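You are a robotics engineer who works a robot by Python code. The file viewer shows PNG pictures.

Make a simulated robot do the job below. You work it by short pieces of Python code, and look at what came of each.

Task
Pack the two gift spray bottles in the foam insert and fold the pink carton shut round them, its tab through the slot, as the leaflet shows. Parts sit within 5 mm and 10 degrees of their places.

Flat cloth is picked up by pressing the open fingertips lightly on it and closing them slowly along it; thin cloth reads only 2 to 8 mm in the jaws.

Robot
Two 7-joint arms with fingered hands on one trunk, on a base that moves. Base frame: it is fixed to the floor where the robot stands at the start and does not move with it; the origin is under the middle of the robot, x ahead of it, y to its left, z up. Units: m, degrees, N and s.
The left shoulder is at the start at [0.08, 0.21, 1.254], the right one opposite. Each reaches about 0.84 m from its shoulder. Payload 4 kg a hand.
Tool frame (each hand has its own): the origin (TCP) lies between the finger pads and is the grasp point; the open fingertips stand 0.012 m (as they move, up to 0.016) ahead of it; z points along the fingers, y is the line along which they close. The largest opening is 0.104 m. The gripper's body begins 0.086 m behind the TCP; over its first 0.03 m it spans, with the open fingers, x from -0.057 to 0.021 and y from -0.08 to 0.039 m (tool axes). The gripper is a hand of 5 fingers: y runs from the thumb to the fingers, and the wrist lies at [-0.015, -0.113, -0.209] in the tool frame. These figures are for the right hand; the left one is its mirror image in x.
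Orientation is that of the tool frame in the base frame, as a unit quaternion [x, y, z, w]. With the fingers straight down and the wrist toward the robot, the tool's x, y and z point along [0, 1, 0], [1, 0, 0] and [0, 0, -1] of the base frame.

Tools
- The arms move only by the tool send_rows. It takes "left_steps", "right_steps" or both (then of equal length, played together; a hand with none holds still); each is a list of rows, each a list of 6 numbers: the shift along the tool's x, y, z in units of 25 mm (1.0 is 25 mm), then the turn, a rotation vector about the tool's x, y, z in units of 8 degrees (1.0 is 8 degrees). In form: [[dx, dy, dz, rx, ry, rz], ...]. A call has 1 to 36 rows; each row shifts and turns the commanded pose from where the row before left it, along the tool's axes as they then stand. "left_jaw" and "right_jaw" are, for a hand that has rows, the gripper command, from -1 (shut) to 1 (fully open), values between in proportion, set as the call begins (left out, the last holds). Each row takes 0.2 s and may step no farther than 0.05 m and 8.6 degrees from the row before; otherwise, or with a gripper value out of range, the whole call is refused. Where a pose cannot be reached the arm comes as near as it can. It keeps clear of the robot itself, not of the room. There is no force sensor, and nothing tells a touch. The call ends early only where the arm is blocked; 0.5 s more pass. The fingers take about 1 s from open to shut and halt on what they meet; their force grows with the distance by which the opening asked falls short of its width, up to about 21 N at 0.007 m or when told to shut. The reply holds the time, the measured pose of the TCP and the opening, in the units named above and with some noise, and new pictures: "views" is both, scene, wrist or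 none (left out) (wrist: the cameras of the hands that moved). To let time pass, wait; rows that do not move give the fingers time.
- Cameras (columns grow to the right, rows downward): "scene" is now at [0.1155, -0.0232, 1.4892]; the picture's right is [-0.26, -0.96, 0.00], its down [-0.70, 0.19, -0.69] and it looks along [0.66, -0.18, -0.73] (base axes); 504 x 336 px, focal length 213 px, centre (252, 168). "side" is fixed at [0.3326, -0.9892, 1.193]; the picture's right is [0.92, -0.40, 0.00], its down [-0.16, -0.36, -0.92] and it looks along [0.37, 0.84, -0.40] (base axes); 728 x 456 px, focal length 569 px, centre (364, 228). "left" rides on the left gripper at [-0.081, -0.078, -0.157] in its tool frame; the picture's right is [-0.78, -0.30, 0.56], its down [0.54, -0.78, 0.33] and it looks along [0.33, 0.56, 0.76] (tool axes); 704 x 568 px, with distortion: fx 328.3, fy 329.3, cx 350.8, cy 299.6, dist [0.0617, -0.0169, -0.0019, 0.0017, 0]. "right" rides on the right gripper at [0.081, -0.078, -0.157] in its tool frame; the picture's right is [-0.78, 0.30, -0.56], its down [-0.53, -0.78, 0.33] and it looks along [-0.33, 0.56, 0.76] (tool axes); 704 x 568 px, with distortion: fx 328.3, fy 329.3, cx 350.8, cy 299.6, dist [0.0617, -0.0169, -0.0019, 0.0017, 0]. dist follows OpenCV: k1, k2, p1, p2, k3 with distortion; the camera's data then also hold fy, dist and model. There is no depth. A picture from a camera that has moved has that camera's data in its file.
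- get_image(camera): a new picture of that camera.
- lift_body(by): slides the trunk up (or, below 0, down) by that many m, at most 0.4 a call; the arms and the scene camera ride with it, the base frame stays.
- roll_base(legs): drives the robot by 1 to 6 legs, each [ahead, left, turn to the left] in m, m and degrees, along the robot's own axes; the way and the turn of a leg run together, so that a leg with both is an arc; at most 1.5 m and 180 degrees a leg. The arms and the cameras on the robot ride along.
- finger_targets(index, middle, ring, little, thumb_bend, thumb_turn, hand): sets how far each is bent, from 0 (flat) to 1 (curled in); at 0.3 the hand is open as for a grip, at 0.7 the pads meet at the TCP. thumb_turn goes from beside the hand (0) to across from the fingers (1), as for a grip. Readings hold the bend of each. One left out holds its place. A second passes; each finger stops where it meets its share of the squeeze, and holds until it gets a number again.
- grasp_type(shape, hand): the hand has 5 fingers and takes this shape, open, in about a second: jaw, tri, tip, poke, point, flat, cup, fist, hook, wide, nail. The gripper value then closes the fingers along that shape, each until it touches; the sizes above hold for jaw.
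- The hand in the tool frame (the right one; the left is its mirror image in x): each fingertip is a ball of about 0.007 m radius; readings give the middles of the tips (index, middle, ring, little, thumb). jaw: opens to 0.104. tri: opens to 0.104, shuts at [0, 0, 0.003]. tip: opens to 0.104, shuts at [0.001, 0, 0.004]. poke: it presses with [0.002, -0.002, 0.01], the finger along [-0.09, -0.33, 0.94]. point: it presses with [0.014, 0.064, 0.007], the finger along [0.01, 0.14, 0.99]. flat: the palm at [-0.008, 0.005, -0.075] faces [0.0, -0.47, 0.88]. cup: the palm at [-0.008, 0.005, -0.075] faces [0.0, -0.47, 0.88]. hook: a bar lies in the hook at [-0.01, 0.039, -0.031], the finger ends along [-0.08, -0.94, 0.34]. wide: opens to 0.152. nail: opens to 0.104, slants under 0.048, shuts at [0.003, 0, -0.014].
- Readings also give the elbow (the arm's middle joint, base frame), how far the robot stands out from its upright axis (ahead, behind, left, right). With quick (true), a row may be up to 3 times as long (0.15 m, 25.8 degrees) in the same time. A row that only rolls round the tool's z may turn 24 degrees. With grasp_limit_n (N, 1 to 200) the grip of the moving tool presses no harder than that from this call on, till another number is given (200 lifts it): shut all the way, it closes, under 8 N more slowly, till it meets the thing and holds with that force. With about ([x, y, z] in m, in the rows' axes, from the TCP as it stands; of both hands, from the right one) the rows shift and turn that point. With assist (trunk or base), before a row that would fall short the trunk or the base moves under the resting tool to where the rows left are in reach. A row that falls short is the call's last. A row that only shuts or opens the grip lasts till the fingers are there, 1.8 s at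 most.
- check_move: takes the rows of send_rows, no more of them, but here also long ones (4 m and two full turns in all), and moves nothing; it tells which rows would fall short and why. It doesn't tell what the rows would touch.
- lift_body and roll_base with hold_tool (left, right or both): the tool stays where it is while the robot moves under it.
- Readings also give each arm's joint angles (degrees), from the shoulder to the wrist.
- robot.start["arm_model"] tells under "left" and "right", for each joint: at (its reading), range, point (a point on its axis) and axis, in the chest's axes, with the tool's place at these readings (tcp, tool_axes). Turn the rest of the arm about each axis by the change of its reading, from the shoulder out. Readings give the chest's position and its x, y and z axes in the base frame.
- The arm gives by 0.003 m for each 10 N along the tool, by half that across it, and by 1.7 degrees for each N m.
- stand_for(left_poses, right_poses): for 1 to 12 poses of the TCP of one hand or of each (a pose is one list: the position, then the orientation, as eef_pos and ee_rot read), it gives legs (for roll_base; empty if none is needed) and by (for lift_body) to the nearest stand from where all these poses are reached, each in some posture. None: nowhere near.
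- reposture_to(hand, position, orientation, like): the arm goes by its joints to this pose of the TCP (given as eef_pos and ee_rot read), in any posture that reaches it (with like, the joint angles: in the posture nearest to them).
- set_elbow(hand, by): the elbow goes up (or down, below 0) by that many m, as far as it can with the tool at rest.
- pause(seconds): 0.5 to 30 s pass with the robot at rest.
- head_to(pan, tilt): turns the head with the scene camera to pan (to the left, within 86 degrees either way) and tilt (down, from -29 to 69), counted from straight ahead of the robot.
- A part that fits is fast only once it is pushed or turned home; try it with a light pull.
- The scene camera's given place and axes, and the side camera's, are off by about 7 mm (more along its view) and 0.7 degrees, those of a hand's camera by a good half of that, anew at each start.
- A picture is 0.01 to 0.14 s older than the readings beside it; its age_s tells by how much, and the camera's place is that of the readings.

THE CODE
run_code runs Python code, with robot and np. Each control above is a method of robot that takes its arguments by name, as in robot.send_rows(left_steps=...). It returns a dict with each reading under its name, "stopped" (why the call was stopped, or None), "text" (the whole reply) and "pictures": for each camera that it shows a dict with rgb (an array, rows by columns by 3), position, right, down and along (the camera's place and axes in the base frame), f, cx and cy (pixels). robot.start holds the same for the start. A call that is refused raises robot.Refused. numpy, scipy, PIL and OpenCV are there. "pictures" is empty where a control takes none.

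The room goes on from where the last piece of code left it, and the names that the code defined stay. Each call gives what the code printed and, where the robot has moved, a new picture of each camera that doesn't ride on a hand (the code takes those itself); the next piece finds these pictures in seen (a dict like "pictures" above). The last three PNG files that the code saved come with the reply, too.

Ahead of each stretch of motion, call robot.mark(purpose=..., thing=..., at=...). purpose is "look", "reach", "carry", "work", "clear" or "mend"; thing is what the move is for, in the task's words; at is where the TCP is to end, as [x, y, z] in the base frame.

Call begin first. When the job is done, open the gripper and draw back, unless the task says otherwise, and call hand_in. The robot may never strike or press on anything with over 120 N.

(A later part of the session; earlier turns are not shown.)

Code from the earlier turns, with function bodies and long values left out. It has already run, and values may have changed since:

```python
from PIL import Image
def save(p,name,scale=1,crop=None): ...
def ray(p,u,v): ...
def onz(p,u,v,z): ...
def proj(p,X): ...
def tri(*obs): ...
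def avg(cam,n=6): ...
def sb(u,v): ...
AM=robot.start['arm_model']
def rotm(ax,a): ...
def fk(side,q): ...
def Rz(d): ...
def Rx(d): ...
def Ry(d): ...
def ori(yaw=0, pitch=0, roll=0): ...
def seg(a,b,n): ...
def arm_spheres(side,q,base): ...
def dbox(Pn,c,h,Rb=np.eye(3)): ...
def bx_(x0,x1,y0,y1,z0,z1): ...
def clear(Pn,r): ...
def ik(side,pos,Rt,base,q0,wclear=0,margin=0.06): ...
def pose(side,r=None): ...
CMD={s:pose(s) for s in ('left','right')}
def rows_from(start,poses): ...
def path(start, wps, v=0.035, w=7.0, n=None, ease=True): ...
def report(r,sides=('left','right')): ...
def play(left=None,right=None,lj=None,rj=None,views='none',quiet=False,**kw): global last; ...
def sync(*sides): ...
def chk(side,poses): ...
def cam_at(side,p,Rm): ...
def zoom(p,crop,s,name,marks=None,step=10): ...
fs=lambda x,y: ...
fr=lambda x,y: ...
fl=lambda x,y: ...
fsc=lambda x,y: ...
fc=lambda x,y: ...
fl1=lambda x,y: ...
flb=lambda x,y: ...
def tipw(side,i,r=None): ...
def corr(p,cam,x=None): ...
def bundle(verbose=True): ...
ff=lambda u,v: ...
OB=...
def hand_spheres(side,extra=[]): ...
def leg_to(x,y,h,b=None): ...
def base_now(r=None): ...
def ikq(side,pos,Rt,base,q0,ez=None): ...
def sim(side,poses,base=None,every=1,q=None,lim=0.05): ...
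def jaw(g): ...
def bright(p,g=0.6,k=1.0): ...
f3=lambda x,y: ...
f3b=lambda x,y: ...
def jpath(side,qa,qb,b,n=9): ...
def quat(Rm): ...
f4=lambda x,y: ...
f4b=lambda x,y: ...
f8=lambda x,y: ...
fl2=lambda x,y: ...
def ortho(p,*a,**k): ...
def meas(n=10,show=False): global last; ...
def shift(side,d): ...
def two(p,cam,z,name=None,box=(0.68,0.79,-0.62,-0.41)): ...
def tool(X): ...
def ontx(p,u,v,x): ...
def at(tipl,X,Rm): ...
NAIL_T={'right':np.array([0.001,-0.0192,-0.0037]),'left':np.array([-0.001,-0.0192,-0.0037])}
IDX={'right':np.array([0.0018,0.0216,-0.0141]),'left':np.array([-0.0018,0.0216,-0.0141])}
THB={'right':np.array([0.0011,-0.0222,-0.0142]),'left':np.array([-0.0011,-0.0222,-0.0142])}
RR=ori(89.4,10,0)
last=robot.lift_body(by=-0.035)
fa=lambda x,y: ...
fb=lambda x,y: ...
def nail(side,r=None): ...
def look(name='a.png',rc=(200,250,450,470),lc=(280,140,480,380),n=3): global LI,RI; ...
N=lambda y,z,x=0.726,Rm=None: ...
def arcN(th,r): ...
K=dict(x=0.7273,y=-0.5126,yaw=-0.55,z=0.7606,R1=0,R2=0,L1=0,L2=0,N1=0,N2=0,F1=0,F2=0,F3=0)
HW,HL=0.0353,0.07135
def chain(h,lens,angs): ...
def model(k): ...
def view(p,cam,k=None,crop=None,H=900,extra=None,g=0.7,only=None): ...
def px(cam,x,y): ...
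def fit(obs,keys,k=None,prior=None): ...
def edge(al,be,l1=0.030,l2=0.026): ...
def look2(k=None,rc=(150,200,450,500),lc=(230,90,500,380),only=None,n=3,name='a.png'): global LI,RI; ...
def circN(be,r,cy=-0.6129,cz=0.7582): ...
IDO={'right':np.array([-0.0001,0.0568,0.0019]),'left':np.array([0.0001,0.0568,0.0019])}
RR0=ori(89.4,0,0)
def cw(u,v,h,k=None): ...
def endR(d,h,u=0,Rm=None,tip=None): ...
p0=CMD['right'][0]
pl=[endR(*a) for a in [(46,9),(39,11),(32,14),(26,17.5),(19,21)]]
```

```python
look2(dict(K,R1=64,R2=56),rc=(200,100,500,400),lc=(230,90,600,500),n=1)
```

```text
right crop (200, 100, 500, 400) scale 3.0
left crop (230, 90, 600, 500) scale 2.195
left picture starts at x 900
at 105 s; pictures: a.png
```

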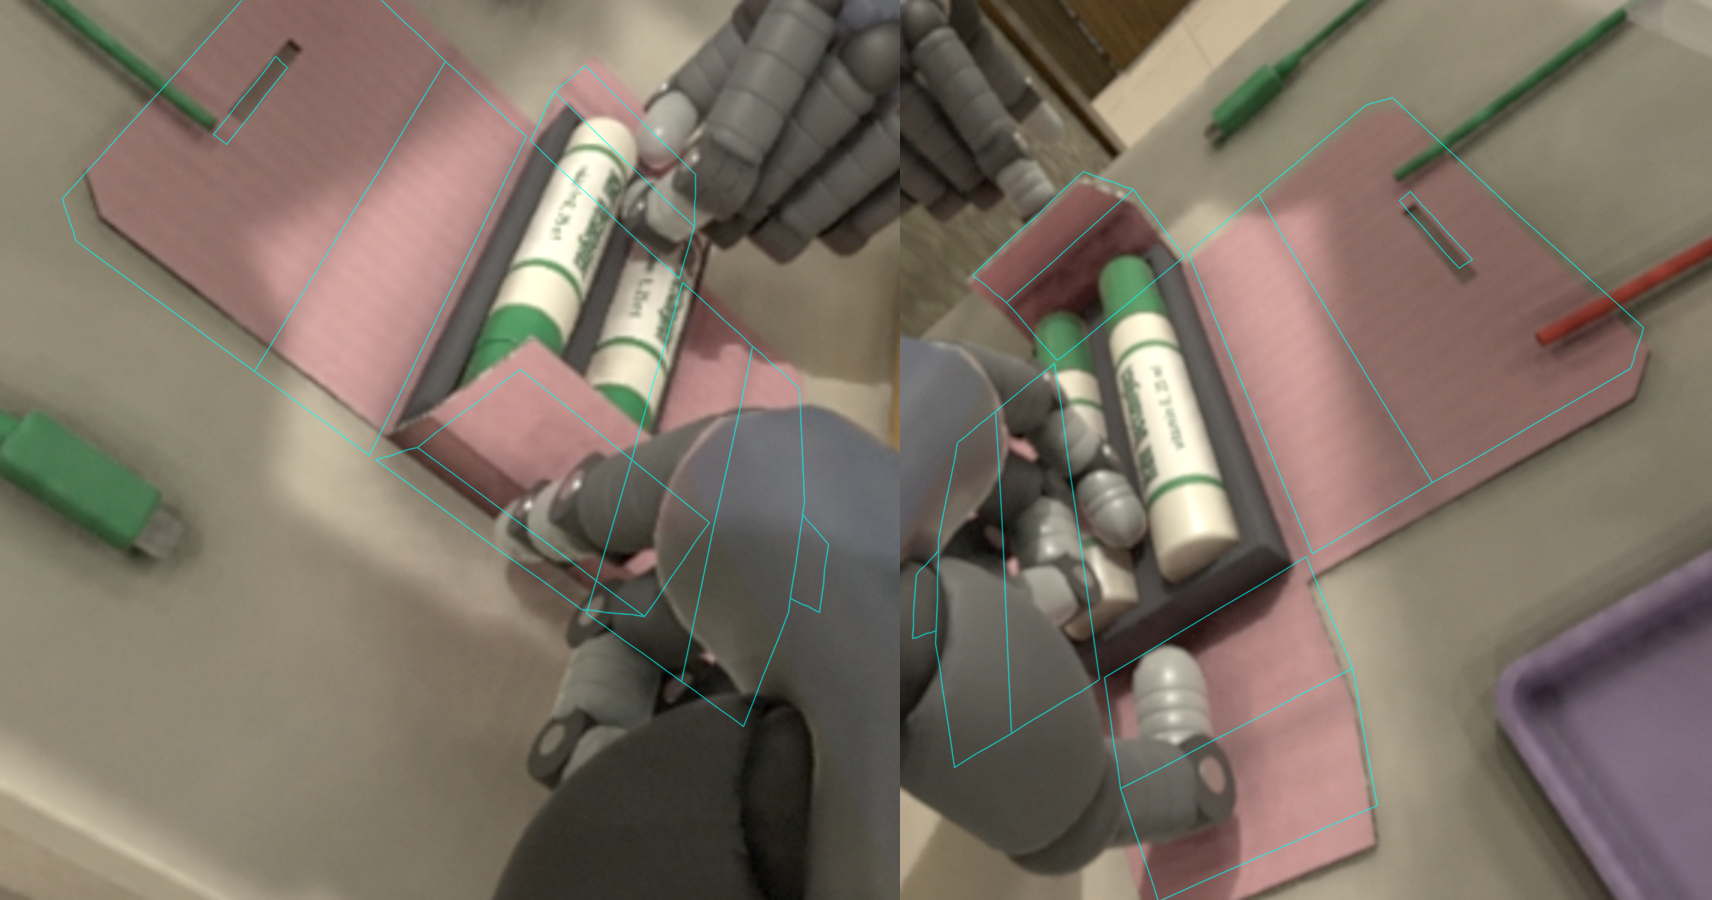

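```python
obs=[('N2r',px('right',100,216)),('N3r',px('right',86,173)),('R0n',px('right',388,436)),('R2n',px('right',532,337)),('R1n',px('right',436,413)),('Sal',px('right',292,39)),
     ('L0n',px('left',409,582)),('L2n',px('left',476,844)),('N2l',px('left',735,398)),('R2n',px('left',181,180)),('R2f',px('left',68,285))]
K=fit(obs,['x','y','yaw','R1','R2'],dict(K,R1=64))
report(last,['left']);print(last['left_fingertips'])
```

```text
{'x': 0.7278, 'y': -0.506, 'yaw': -1.4518, 'R1': 70.1531, 'R2': 48.5009} res px [-2.1  0.9 -1.7  1.7 -1.1  1.6  1.3 -0.1 -0.8 -0.   3.5  5.9 -0.9  0.3 -0.   1.2  3.7  0.4  0.7 -0.1  0.4 -0.5]
t 104.5 stopped None
left [ 0.7302 -0.4439  0.7667] err [1.2 0.3 4.3] [-0.2 -0.3  0.2] gap 0.0302 q [-17.2, 42.1, -8.1, 38.7, 53.2, -68.9, -83.8]
[[-0.002, 0.022, -0.0142], [0.0088, -0.0041, -0.047], [0.0249, -0.0067, -0.0549], [0.0381, -0.0082, -0.0616], [-0.0015, -0.0231, -0.015]]
at 105 s; pictures: none, as the robot has not moved
```

```python
last=robot.pause(seconds=0.5);report(last);print(last['right_fingertips'],last['right_bend'],tipw('right',0))
SI=avg('side',3)
look2(K,rc=(280,170,460,350),lc=(230,90,400,300),n=2,only='R')
Image.fromarray(view(SI,'side',K,(470,320,600,420),H=900,only='R',extra=[tipw('right',0)])).save('b.png')
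```

```text
t 105.5 stopped None
left [ 0.7302 -0.4438  0.7668] err [1.2 0.4 4.4] [-0.2 -0.3  0.3] gap 0.0304 q [-17.2, 42.1, -8.1, 38.7, 53.2, -68.9, -83.7]
right [ 0.7247 -0.6597  0.7834] err [-0.3 -0.1 -0.7] [ 0.1  0.1 -0.2] gap 0.1039 q [45.5, 47.1, -44.5, 46.4, 67.2, -92.9, -102.7]
[[0.0006, 0.0604, 0.0018], [-0.0093, -0.0043, -0.0469], [-0.0249, -0.0065, -0.0555], [-0.0361, -0.0081, -0.0624], [-0.0002, -0.0596, 0.0022]] [0.29, 0.93, 0.95, 0.96, 0.3, 0.97] [ 0.7249 -0.5993  0.7817]
right crop (280, 170, 460, 350) scale 5.0
left crop (230, 90, 400, 300) scale 4.286
left picture starts at x 900
side crop (470, 320, 600, 420) scale 9.0
at 106 s; pictures: scene, side, a.png, b.png
```

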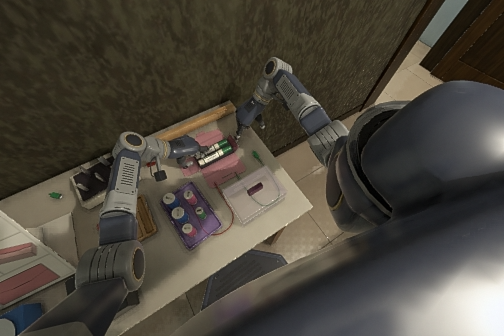

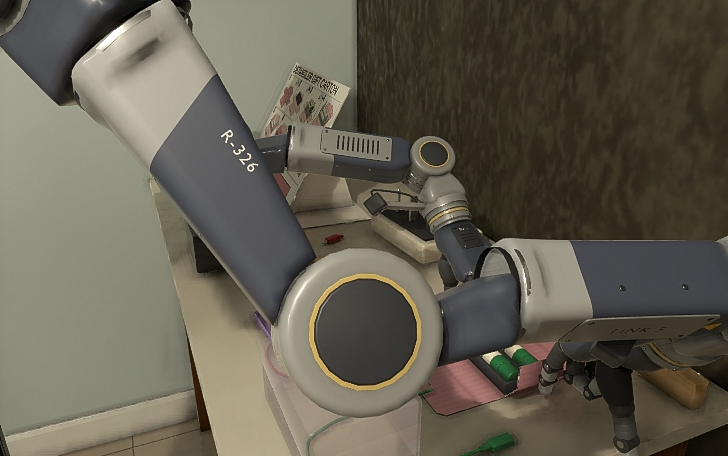

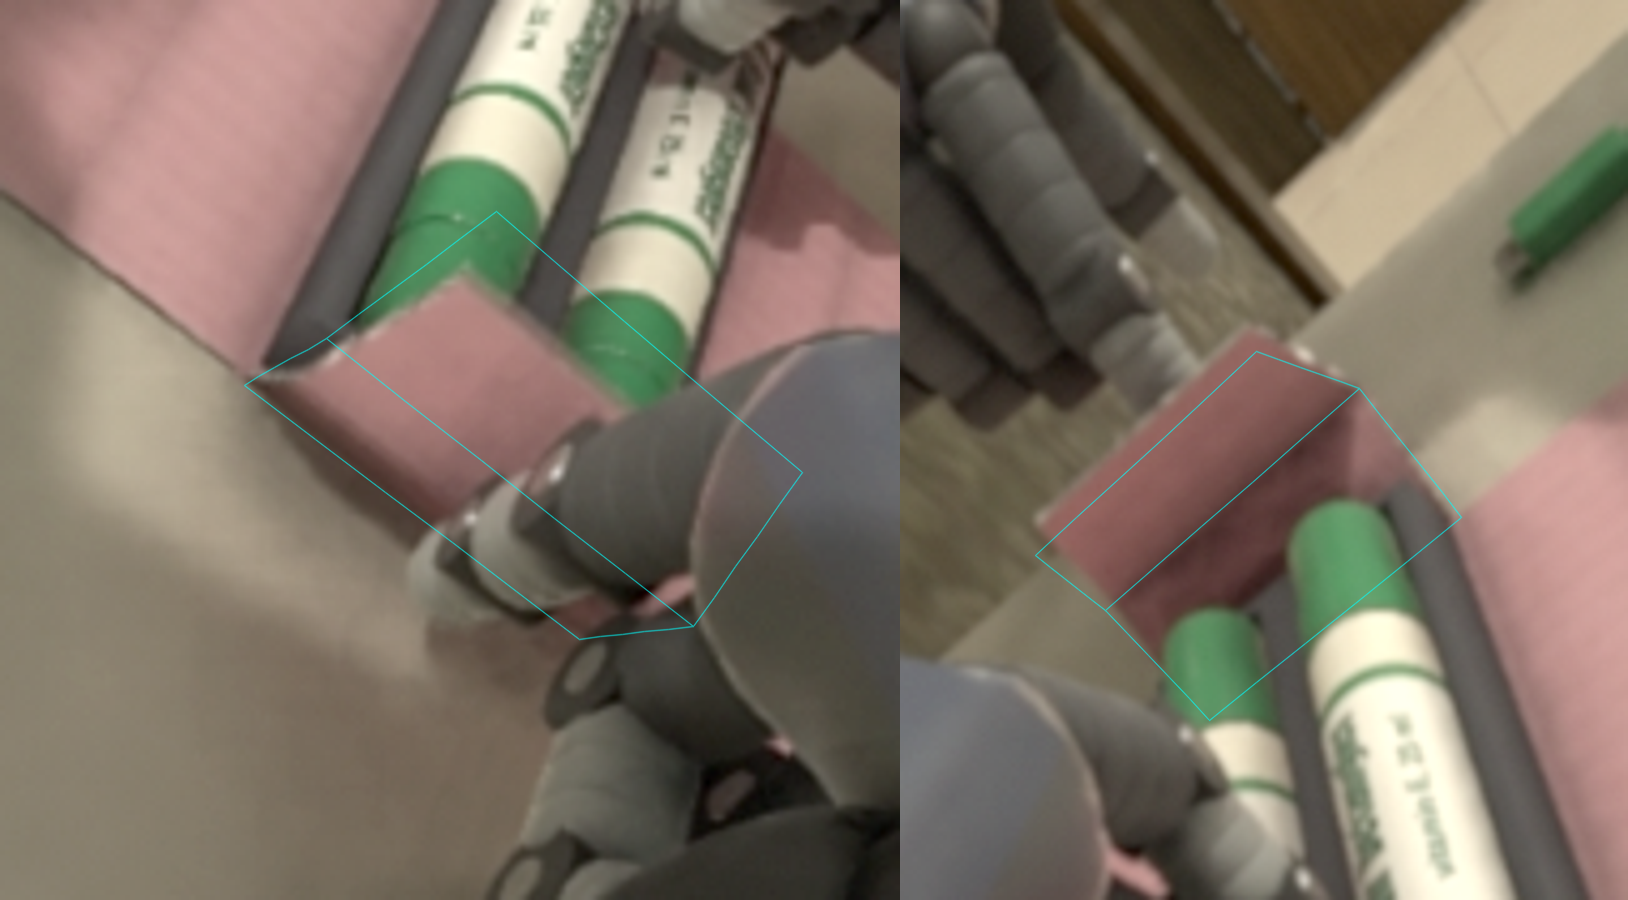

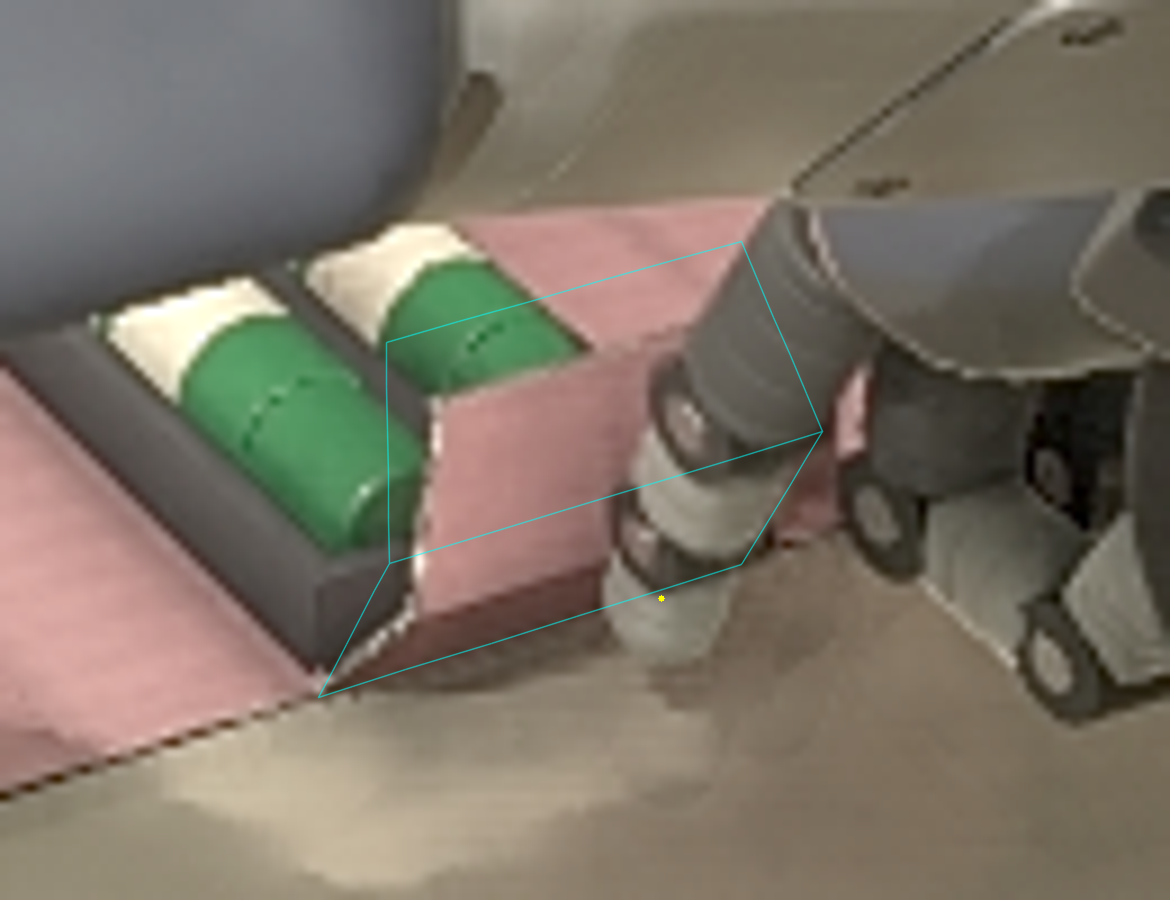

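```python
obs=[('R0n',px('side',322,692)),('R1n',px('side',415,617)),('R2n',px('side',440,398)),('R2n',px('left',355,322)),('R2f',px('left',133,520)),('R2n',px('right',462,262)),('R0n',px('right',250,378)),('R0n',px('left',562,520))]
K=fit(obs,['x','y','R1','R2'],dict(K,yaw=-1.2))
IDO['right']=np.array([0.0003,0.0595,0.002])
pl=[endR(*a) for a in [(16,22),(10,23),(4,23.5),(-1,23)]]
play(right=pl);print(tipw('right',0),cw(0,-HL+0.001,0.023),last['right_fingertips'][0])
SI=avg('side',2)
k=dict(K,R1=110)
look2(k,rc=(280,170,460,350),lc=(230,90,450,440),n=1,only='R')
Image.fromarray(view(SI,'side',k,(470,320,600,420),H=900,only='R',extra=[tipw('right',0)])).save('b.png')
```

```text
{'x': 0.7272, 'y': -0.505, 'R1': 57.6729, 'R2': 46.7707} res px [-1.1  0.2 -0.6 -1.2 -0.2 -0.3 -0.5  0.1  1.1  0.8  0.9  1.5 -1.3  0.3  0.4 -0.4]
t 109.8 stopped None
right [ 0.7258 -0.6379  0.7859] err [ 0.4 -3.1  0.3] [ 0.1  0.1 -0.2] gap 0.0993 q [45.0, 45.8, -46.3, 50.2, 68.0, -91.9, -98.9]
[ 0.7269 -0.5833  0.782 ] [ 0.7257 -0.5753  0.7836] [-0.0003, 0.0546, 0.004]
right crop (280, 170, 460, 350) scale 5.0
left crop (230, 90, 450, 440) scale 2.571
left picture starts at x 900
side crop (470, 320, 600, 420) scale 9.0
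at 110 s; pictures: scene, side, a.png, b.png
```

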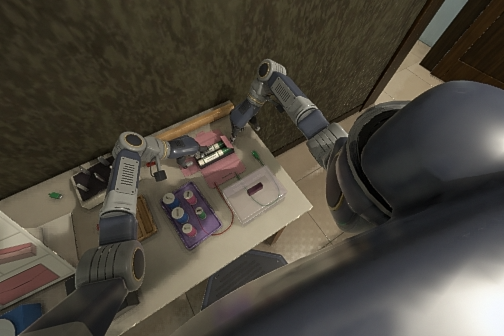

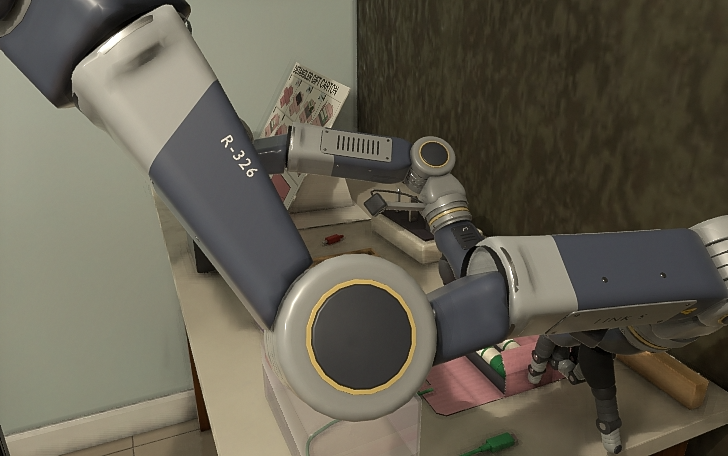

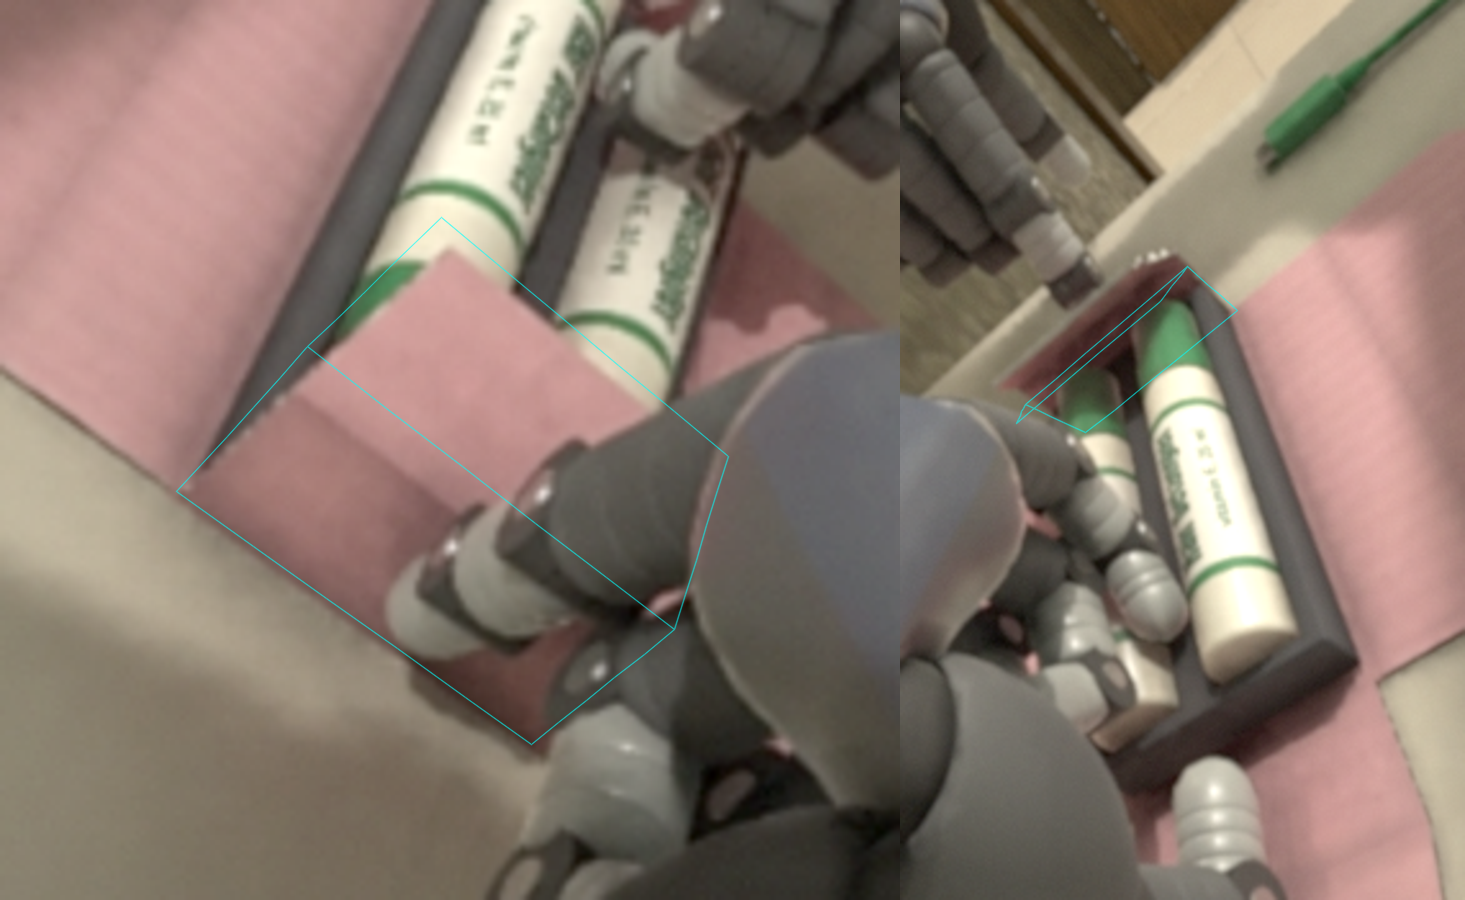

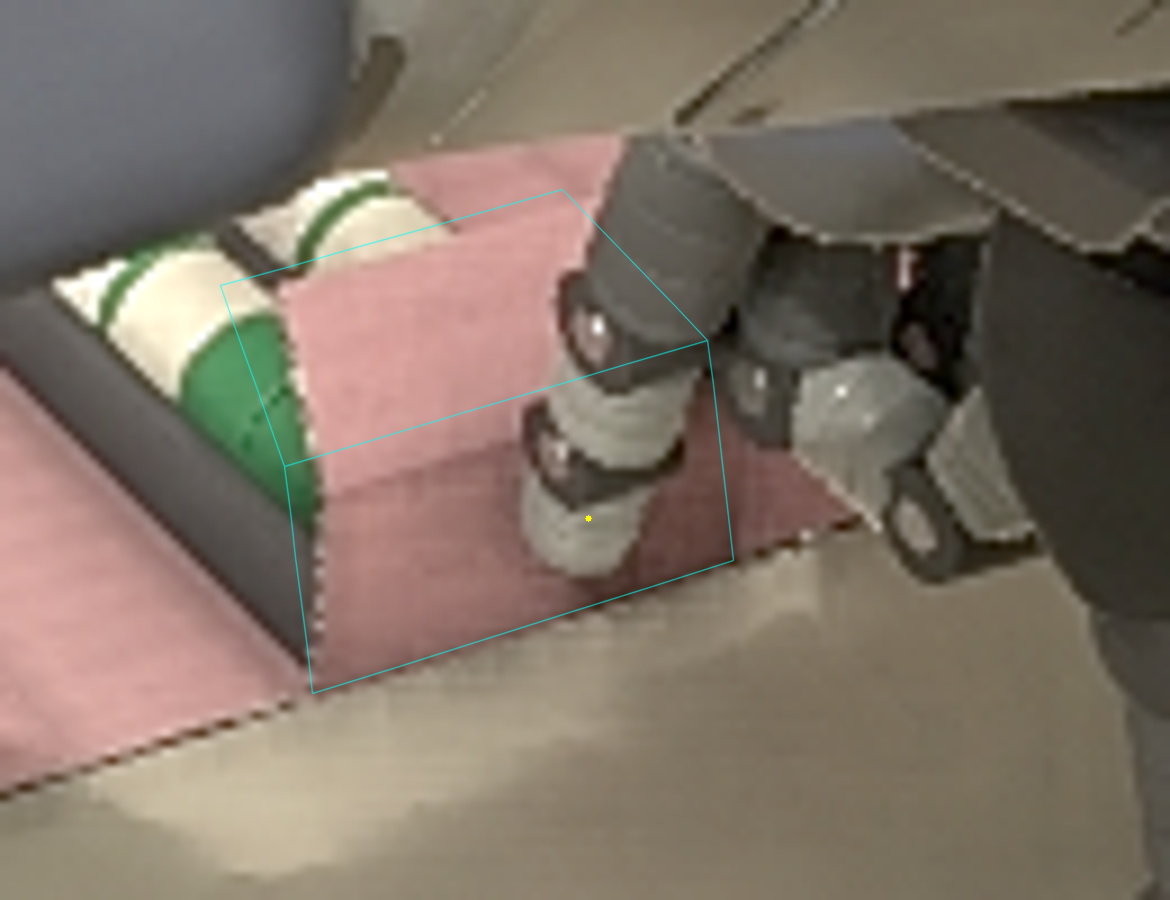

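```python
obs=[('R0n',px('side',312,690)),('R1n',px('side',322,497)),('R2n',px('side',275,287)),('R2n',px('right',450,246)),('R1n',px('right',298,390)),('R0n',px('right',182,490)),('L0n',px('left',478,682))]
K=fit(obs,['x','y','R1','R2'],dict(K,R1=95))
cl=corr(LI,'left');print('foam left near bottom',onz(*px('left',460,662),0.761),'notch',onz(*px('left',478,682),0.761))
print(tipw('left',4),tipw('left',0),cw(0,HL,0))
```

```text
{'x': 0.7277, 'y': -0.5052, 'R1': 93.9389, 'R2': 50.8435} res px [ 0.5  0.4  0.7 -0.7  0.3  0.2 -0.1  0.2 -0.3 -0.6 -0.6  0.9  0.6  0.8]
foam left near bottom [ 0.6976 -0.4397  0.761 ] notch [ 0.6957 -0.4335  0.761 ]
[ 0.7288 -0.4185  0.777 ] [ 0.728  -0.463   0.7842] [ 0.7292 -0.4338  0.7606]
at 110 s; pictures: none, as the robot has not moved
```

```python
import inspect
print(K)
print(CMD)
print(NAIL_T, IDX, THB, IDO)
look2(K)
```

```text
{'x': np.float64(0.7276649207126091), 'y': np.float64(-0.5051712253855063), 'yaw': -1.2, 'z': 0.7606, 'R1': np.float64(93.93891390505335), 'R2': np.float64(50.84345590536138), 'L1': 0, 'L2': 0, 'N1': 0, 'N2': 0, 'F1': 0, 'F2': 0, 'F3': 0}
{'left': (array([ 0.729 , -0.4442,  0.7624]), array([[ 0.9999, -0.0103, -0.0018],
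       [-0.0105, -0.9848, -0.1736],
       [ 0.    ,  0.1736, -0.9848]])), 'right': (array([ 0.7254, -0.6348,  0.7856]), array([[-0.9999,  0.0105,  0.    ],
       [ 0.0105,  0.9999,  0.    ],
       [ 0.    ,  0.    , -1.    ]]))}
{'right': array([ 0.001 , -0.0192, -0.0037]), 'left': array([-0.001 , -0.0192, -0.0037])} {'right': array([ 0.0018,  0.0216, -0.0141]), 'left': array([-0.0018,  0.0216, -0.0141])} {'right': array([ 0.0011, -0.0222, -0.0142]), 'left': array([-0.0011, -0.0222, -0.0142])} {'right': array([0.0003, 0.0595, 0.002 ]), 'left': array([0.0001, 0.0568, 0.0019])}
right crop (150, 200, 450, 500) scale 3.0
left crop (230, 90, 500, 380) scale 3.103
left picture starts at x 900
at 110 s; pictures: a.png
```

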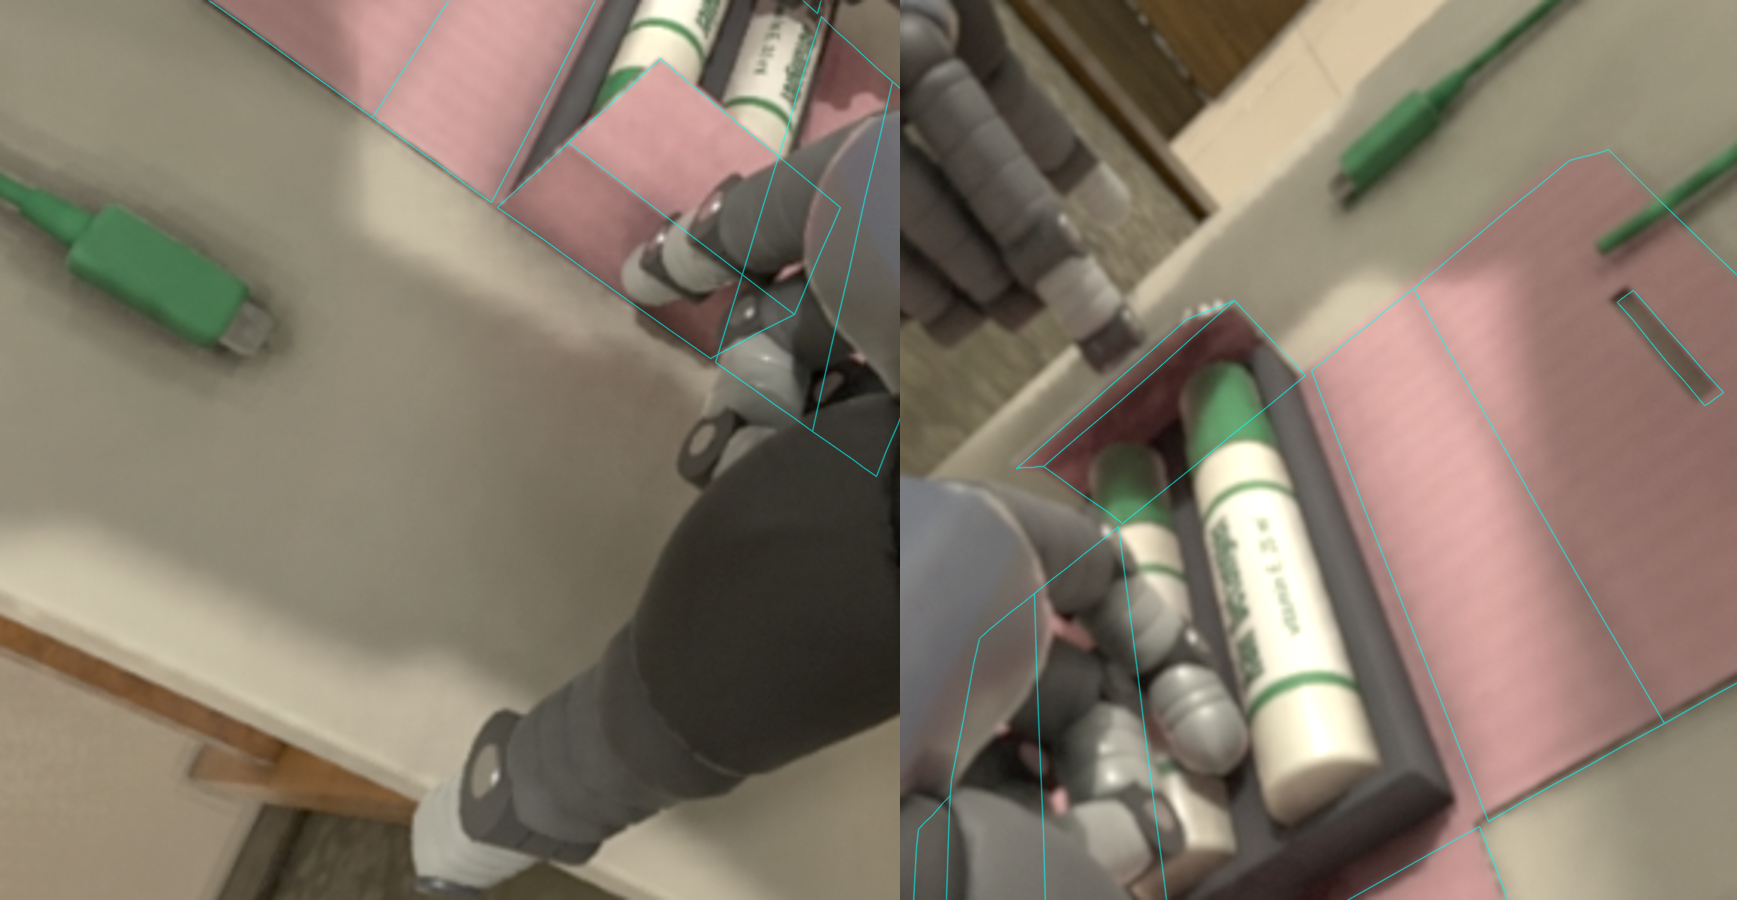

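```python
S=avg('scene',3);SD=avg('side',3)
Image.fromarray(np.hstack([bright(RI,0.7,1.2)['rgb'],bright(LI,0.7,1.2)['rgb']])).save('b.png')
a=Image.fromarray(S['rgb']).resize((1008,672),Image.BICUBIC);b=Image.fromarray(SD['rgb']).resize((1073,672),Image.BICUBIC)
Image.fromarray(np.hstack([np.array(a),np.array(b)])).save('c.png')
print(last['text'])
print(OB)
```

```text
t: 109.8
left_eef_pos: [0.7302, -0.4439, 0.7663]
left_ee_rot: [0.996, -0.003, 0.002, 0.089]
left_finger_gap: 0.0307
left_shape: nail
left_bend: [0.7, 0.93, 0.95, 0.96, 0.5, 1.0]
left_fingertips: [[-0.002, 0.022, -0.0142], [0.0088, -0.0041, -0.047], [0.0249, -0.0067, -0.0549], [0.0381, -0.0082, -0.0616], [-0.0015, -0.0231, -0.015]]
left_joint angles: [-17.2, 42.1, -8.1, 38.7, 53.1, -68.9, -83.7]
left_elbow: [0.4638, -0.191, 0.9816]
right_eef_pos: [0.7258, -0.6379, 0.7859]
right_ee_rot: [0.007, 1.0, 0.001, -0.001]
right_finger_gap: 0.0993
right_shape: nail
right_bend: [0.33, 0.93, 0.95, 0.96, 0.3, 0.97]
right_fingertips: [[-0.0003, 0.0546, 0.004], [-0.0093, -0.0043, -0.0469], [-0.0249, -0.0065, -0.0555], [-0.0361, -0.0081, -0.0624], [-0.0002, -0.0596, 0.0022]]
right_joint angles: [45.0, 45.8, -46.3, 50.2, 68.0, -91.9, -98.9]
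right_elbow: [0.4404, -0.712, 1.0014]
right joints allow a turn about the tool's z of: [270.0, -80.0]
trunk travel left (down, up): [-0.594, 0.246]
robot x, y, heading: [0.2098, -0.3577, 2.0]
stands out: [0.578, 0.27, 0.289, 0.469]
chest position: [0.2132, -0.3574, 1.218]
chest axes: [[0.9993, 0.0376, -0.0021], [-0.0375, 0.9993, 0.0013], [0.0022, -0.0012, 1.0]]
head pan, tilt: [-35.1, 61.9]
{'wall': (array([1.473, 0.   , 1.5  ]), array([0.527, 2.   , 1.5  ]), array([[1., 0., 0.],
       [0., 1., 0.],
       [0., 0., 1.]])), 'lwall': (array([0.   , 0.725, 1.5  ]), array([2.   , 0.275, 1.5  ]), array([[1., 0., 0.],
       [0., 1., 0.],
       [0., 0., 1.]])), 'table': (array([ 0.6675, -0.115 ,  0.7275]), array([0.2825, 0.575 , 0.0375]), array([[1., 0., 0.],
       [0., 1., 0.],
       [0., 0., 1.]])), 'leaf': (array([0.681, 0.196, 0.896]), array([0.003, 0.21 , 0.152]), array([[ 0.8676,  0.0802,  0.4908],
       [-0.0698,  0.9968, -0.0395],
       [-0.4924,  0.    ,  0.8704]])), 'gusset': (array([0.705, 0.2  , 0.83 ]), array([0.045, 0.125, 0.11 ]), array([[ 0.9369,  0.0767, -0.341 ],
       [-0.0721,  0.9971,  0.0262],
       [ 0.342 ,  0.    ,  0.9397]])), 'pinbase': (array([ 0.825 , -0.1535,  0.779 ]), array([0.065 , 0.0915, 0.029 ]), array([[1., 0., 0.],
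       [0., 1., 0.],
       [0., 0., 1.]])), 'pins': (array([ 0.825, -0.154,  0.803]), array([0.04 , 0.061, 0.053]), array([[1., 0., 0.],
       [0., 1., 0.],
       [0., 0., 1.]])), 'psu': (array([ 0.488 , -0.0645,  0.791 ]), array([0.068 , 0.0605, 0.041 ]), array([[1., 0., 0.],
       [0., 1., 0.],
       [0., 0., 1.]])), 'spools': (array([ 0.57 , -0.335,  0.79 ]), array([0.075, 0.05 , 0.04 ]), array([[1., 0., 0.],
       [0., 1., 0.],
       [0., 0., 1.]])), 'cover': (array([ 0.503 , -0.5375,  0.788 ]), array([0.063 , 0.1025, 0.038 ]), array([[1., 0., 0.],
       [0., 1., 0.],
       [0., 0., 1.]])), 'handle': (array([ 0.5   , -0.535 ,  0.8075]), array([0.012 , 0.035 , 0.0575]), array([[1., 0., 0.],
       [0., 1., 0.],
       [0., 0., 1.]])), 'fence': (array([ 0.885 , -0.49  ,  0.7725]), array([0.015 , 0.185 , 0.0225]), array([[1., 0., 0.],
       [0., 1., 0.],
       [0., 0., 1.]]))}
at 110 s; pictures: b.png
```

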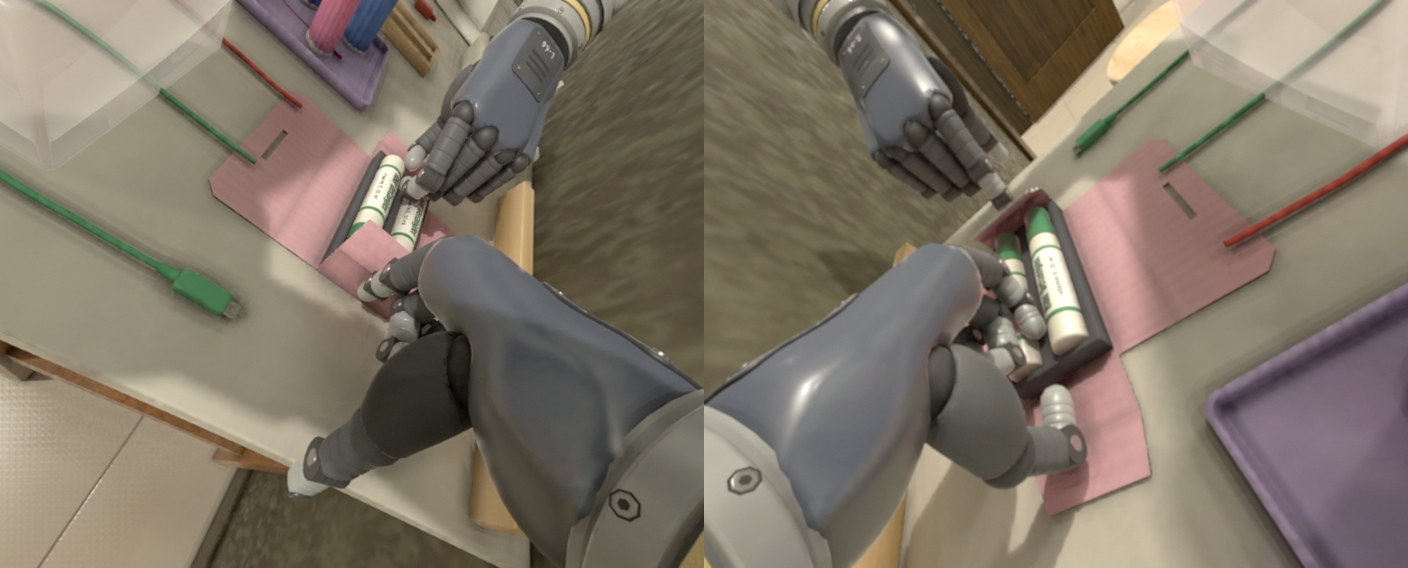

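```python
for pt in (20,25,30):
    Rm=ori(-90.6,pt,0)
    P=at(THB['left'],[0.729,-0.4135,0.7665],Rm)
    print(pt,'TCP',P[0].round(4),'index',(P[0]+Rm@IDX['left']).round(4))
    sim('left',[P],None,1,lim=0.08)
print(AM['left']['range'],AM['right']['range'])
print(tipw('left',0),tipw('left',4),tipw('right',0))
```

```text
20 TCP [ 0.7298 -0.4392  0.7607] index [ 0.7279 -0.4547  0.7814]
0 [ 0.7298 -0.4392  0.7607] [-15.  41.  -3.  33.  62. -70. -96.] elb [ 0.46 -0.19  0.98] 0.0 0.0 {'table': 0.008, 'pinbase': 0.044, 'pins': 0.02, 'spools': 0.027}
25 TCP [ 0.7298 -0.4396  0.763 ] index [ 0.7279 -0.4532  0.7849]
0 [ 0.7298 -0.4396  0.763 ] [ -15.   41.    0.   30.   66.  -71. -101.] elb [ 0.46 -0.18  0.98] 0.0 0.0 {'table': 0.005, 'pinbase': 0.03, 'pins': 0.008, 'spools': 0.018}
30 TCP [ 0.7298 -0.4398  0.7653] index [ 0.7279 -0.4515  0.7883]
0 [ 0.7298 -0.4398  0.7653] [ -14.   42.    3.   26.   69.  -73. -107.] elb [ 0.47 -0.18  0.98] 0.0 0.0 {'table': 0.001, 'pinbase': 0.016, 'pins': 0.002, 'spools': 0.008}
[[-107.0, 107.0], [-66.0, 124.0], [-147.0, 147.0], [2.0, 147.0], [-164.0, 164.0], [-115.0, 115.0], [-172.0, 172.0]] [[-107.0, 107.0], [-66.0, 124.0], [-147.0, 147.0], [2.0, 147.0], [-164.0, 164.0], [-115.0, 115.0], [-172.0, 172.0]]
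[ 0.728  -0.463   0.7842] [ 0.7288 -0.4185  0.777 ] [ 0.7269 -0.5833  0.782 ]
at 110 s; pictures: none, as the robot has not moved
```

```python
R19=ori(-90.6,19,0);R23=ori(-90.6,23,0)
TH36=np.array([-0.0011,-0.0252,-0.0130])
P1=at(IDX['left'],[0.728,-0.4615,0.7812],R19)
P2=at(TH36,[0.729,-0.4175,0.7660],R23)
print(P1[0],(P1[0]+R19@TH36),P2[0])
sim('left',[P1,P2],None,1,lim=0.05)
robot.mark(purpose='work',thing='pink carton: right end wall',at=list(map(float,P2[0])))
play(left=path(CMD['left'],[P1,P2],n=4),right=path(CMD['right'],[endR(3,23.3)],n=2),lj=jaw(0.036),grasp_limit_n=10)
print(tipw('left',0),tipw('left',4),tipw('right',0),last['left_fingertips'][0],last['left_fingertips'][4],last['right_fingertips'][0])
look2(K)
```

```text
[ 0.73   -0.4457  0.7608] [ 0.7292 -0.4176  0.7649] [ 0.7298 -0.4458  0.7639]
0 [ 0.73   -0.4457  0.7608] [-16.  42.  -3.  33.  61. -69. -95.] elb [ 0.46 -0.19  0.98] 0.0 0.0 {'table': 0.009, 'pinbase': 0.048, 'pins': 0.026, 'spools': 0.029}
1 [ 0.7298 -0.4458  0.7639] [-16.  42.  -1.  31.  64. -70. -99.] elb [ 0.46 -0.19  0.98] 0.0 0.0 {'table': 0.008, 'pinbase': 0.037, 'pins': 0.016, 'spools': 0.023}
t 111.1 stopped None
left [ 0.7312 -0.4448  0.7696] err [1.4 1.  5.7] [ 0.6 -0.3  0.2] gap 0.0397 q [-15.6, 41.2, -2.0, 33.7, 63.8, -70.1, -96.9]
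right [ 0.7246 -0.6378  0.7862] err [-1.2  1.2  0.3] [ 0.2  0.1 -0.2] gap 0.0943 q [45.1, 45.9, -46.2, 49.9, 68.0, -92.1, -99.3]
[ 0.7294 -0.464   0.7934] [ 0.7292 -0.4148  0.7735] [ 0.7247 -0.5773  0.7851] [-0.0015, 0.0268, -0.0147] [-0.0022, -0.0262, -0.015] [0.0007, 0.0605, 0.0013]
right crop (150, 200, 450, 500) scale 3.0
left crop (230, 90, 500, 380) scale 3.103
left picture starts at x 900
at 112 s; pictures: scene, side, a.png
```

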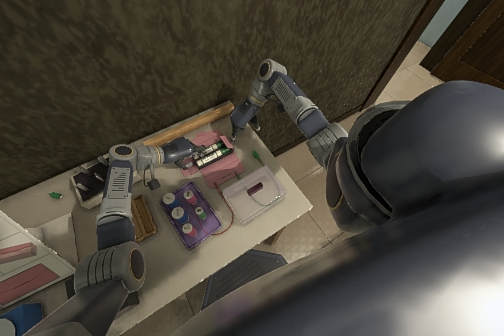

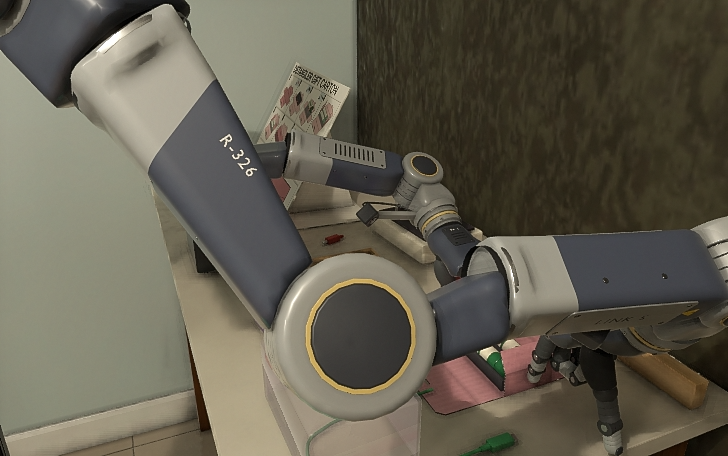

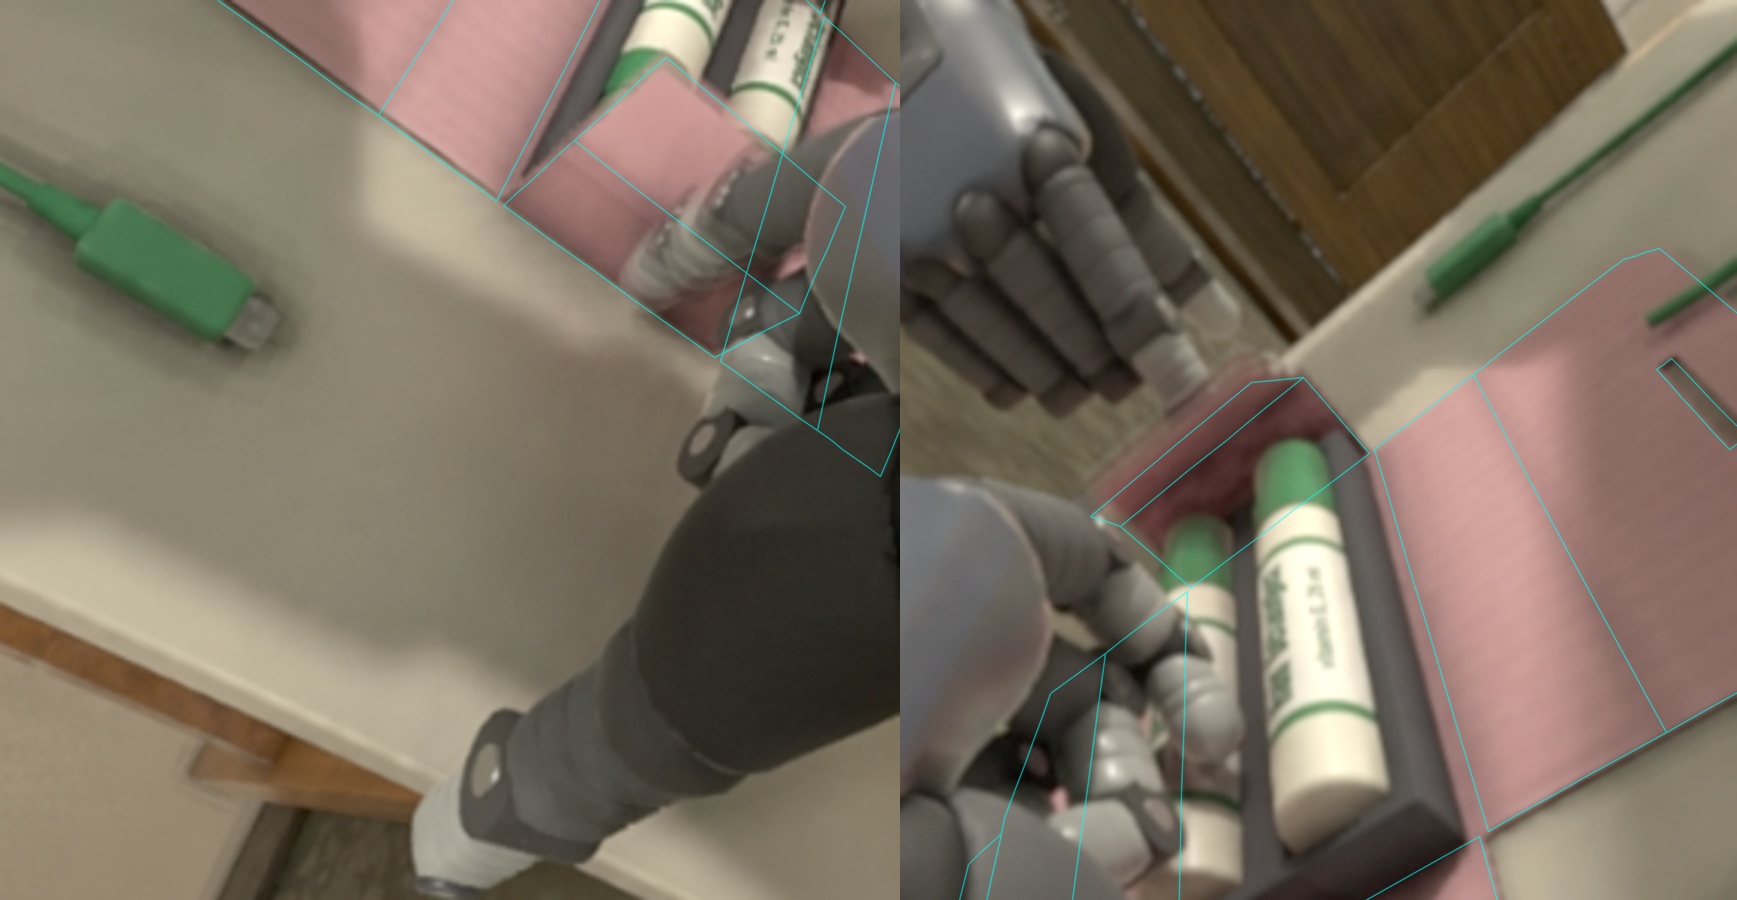

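```python
r=robot.get_image(camera='left');print(r['text'][:1100])
look2(K)
Image.fromarray(np.hstack([bright(RI,0.7,1.2)['rgb'],bright(LI,0.7,1.2)['rgb']])).save('b.png')
```

```text
taken
right crop (150, 200, 450, 500) scale 3.0
left crop (230, 90, 500, 380) scale 3.103
left picture starts at x 900
at 112 s; pictures: a.png, b.png
```

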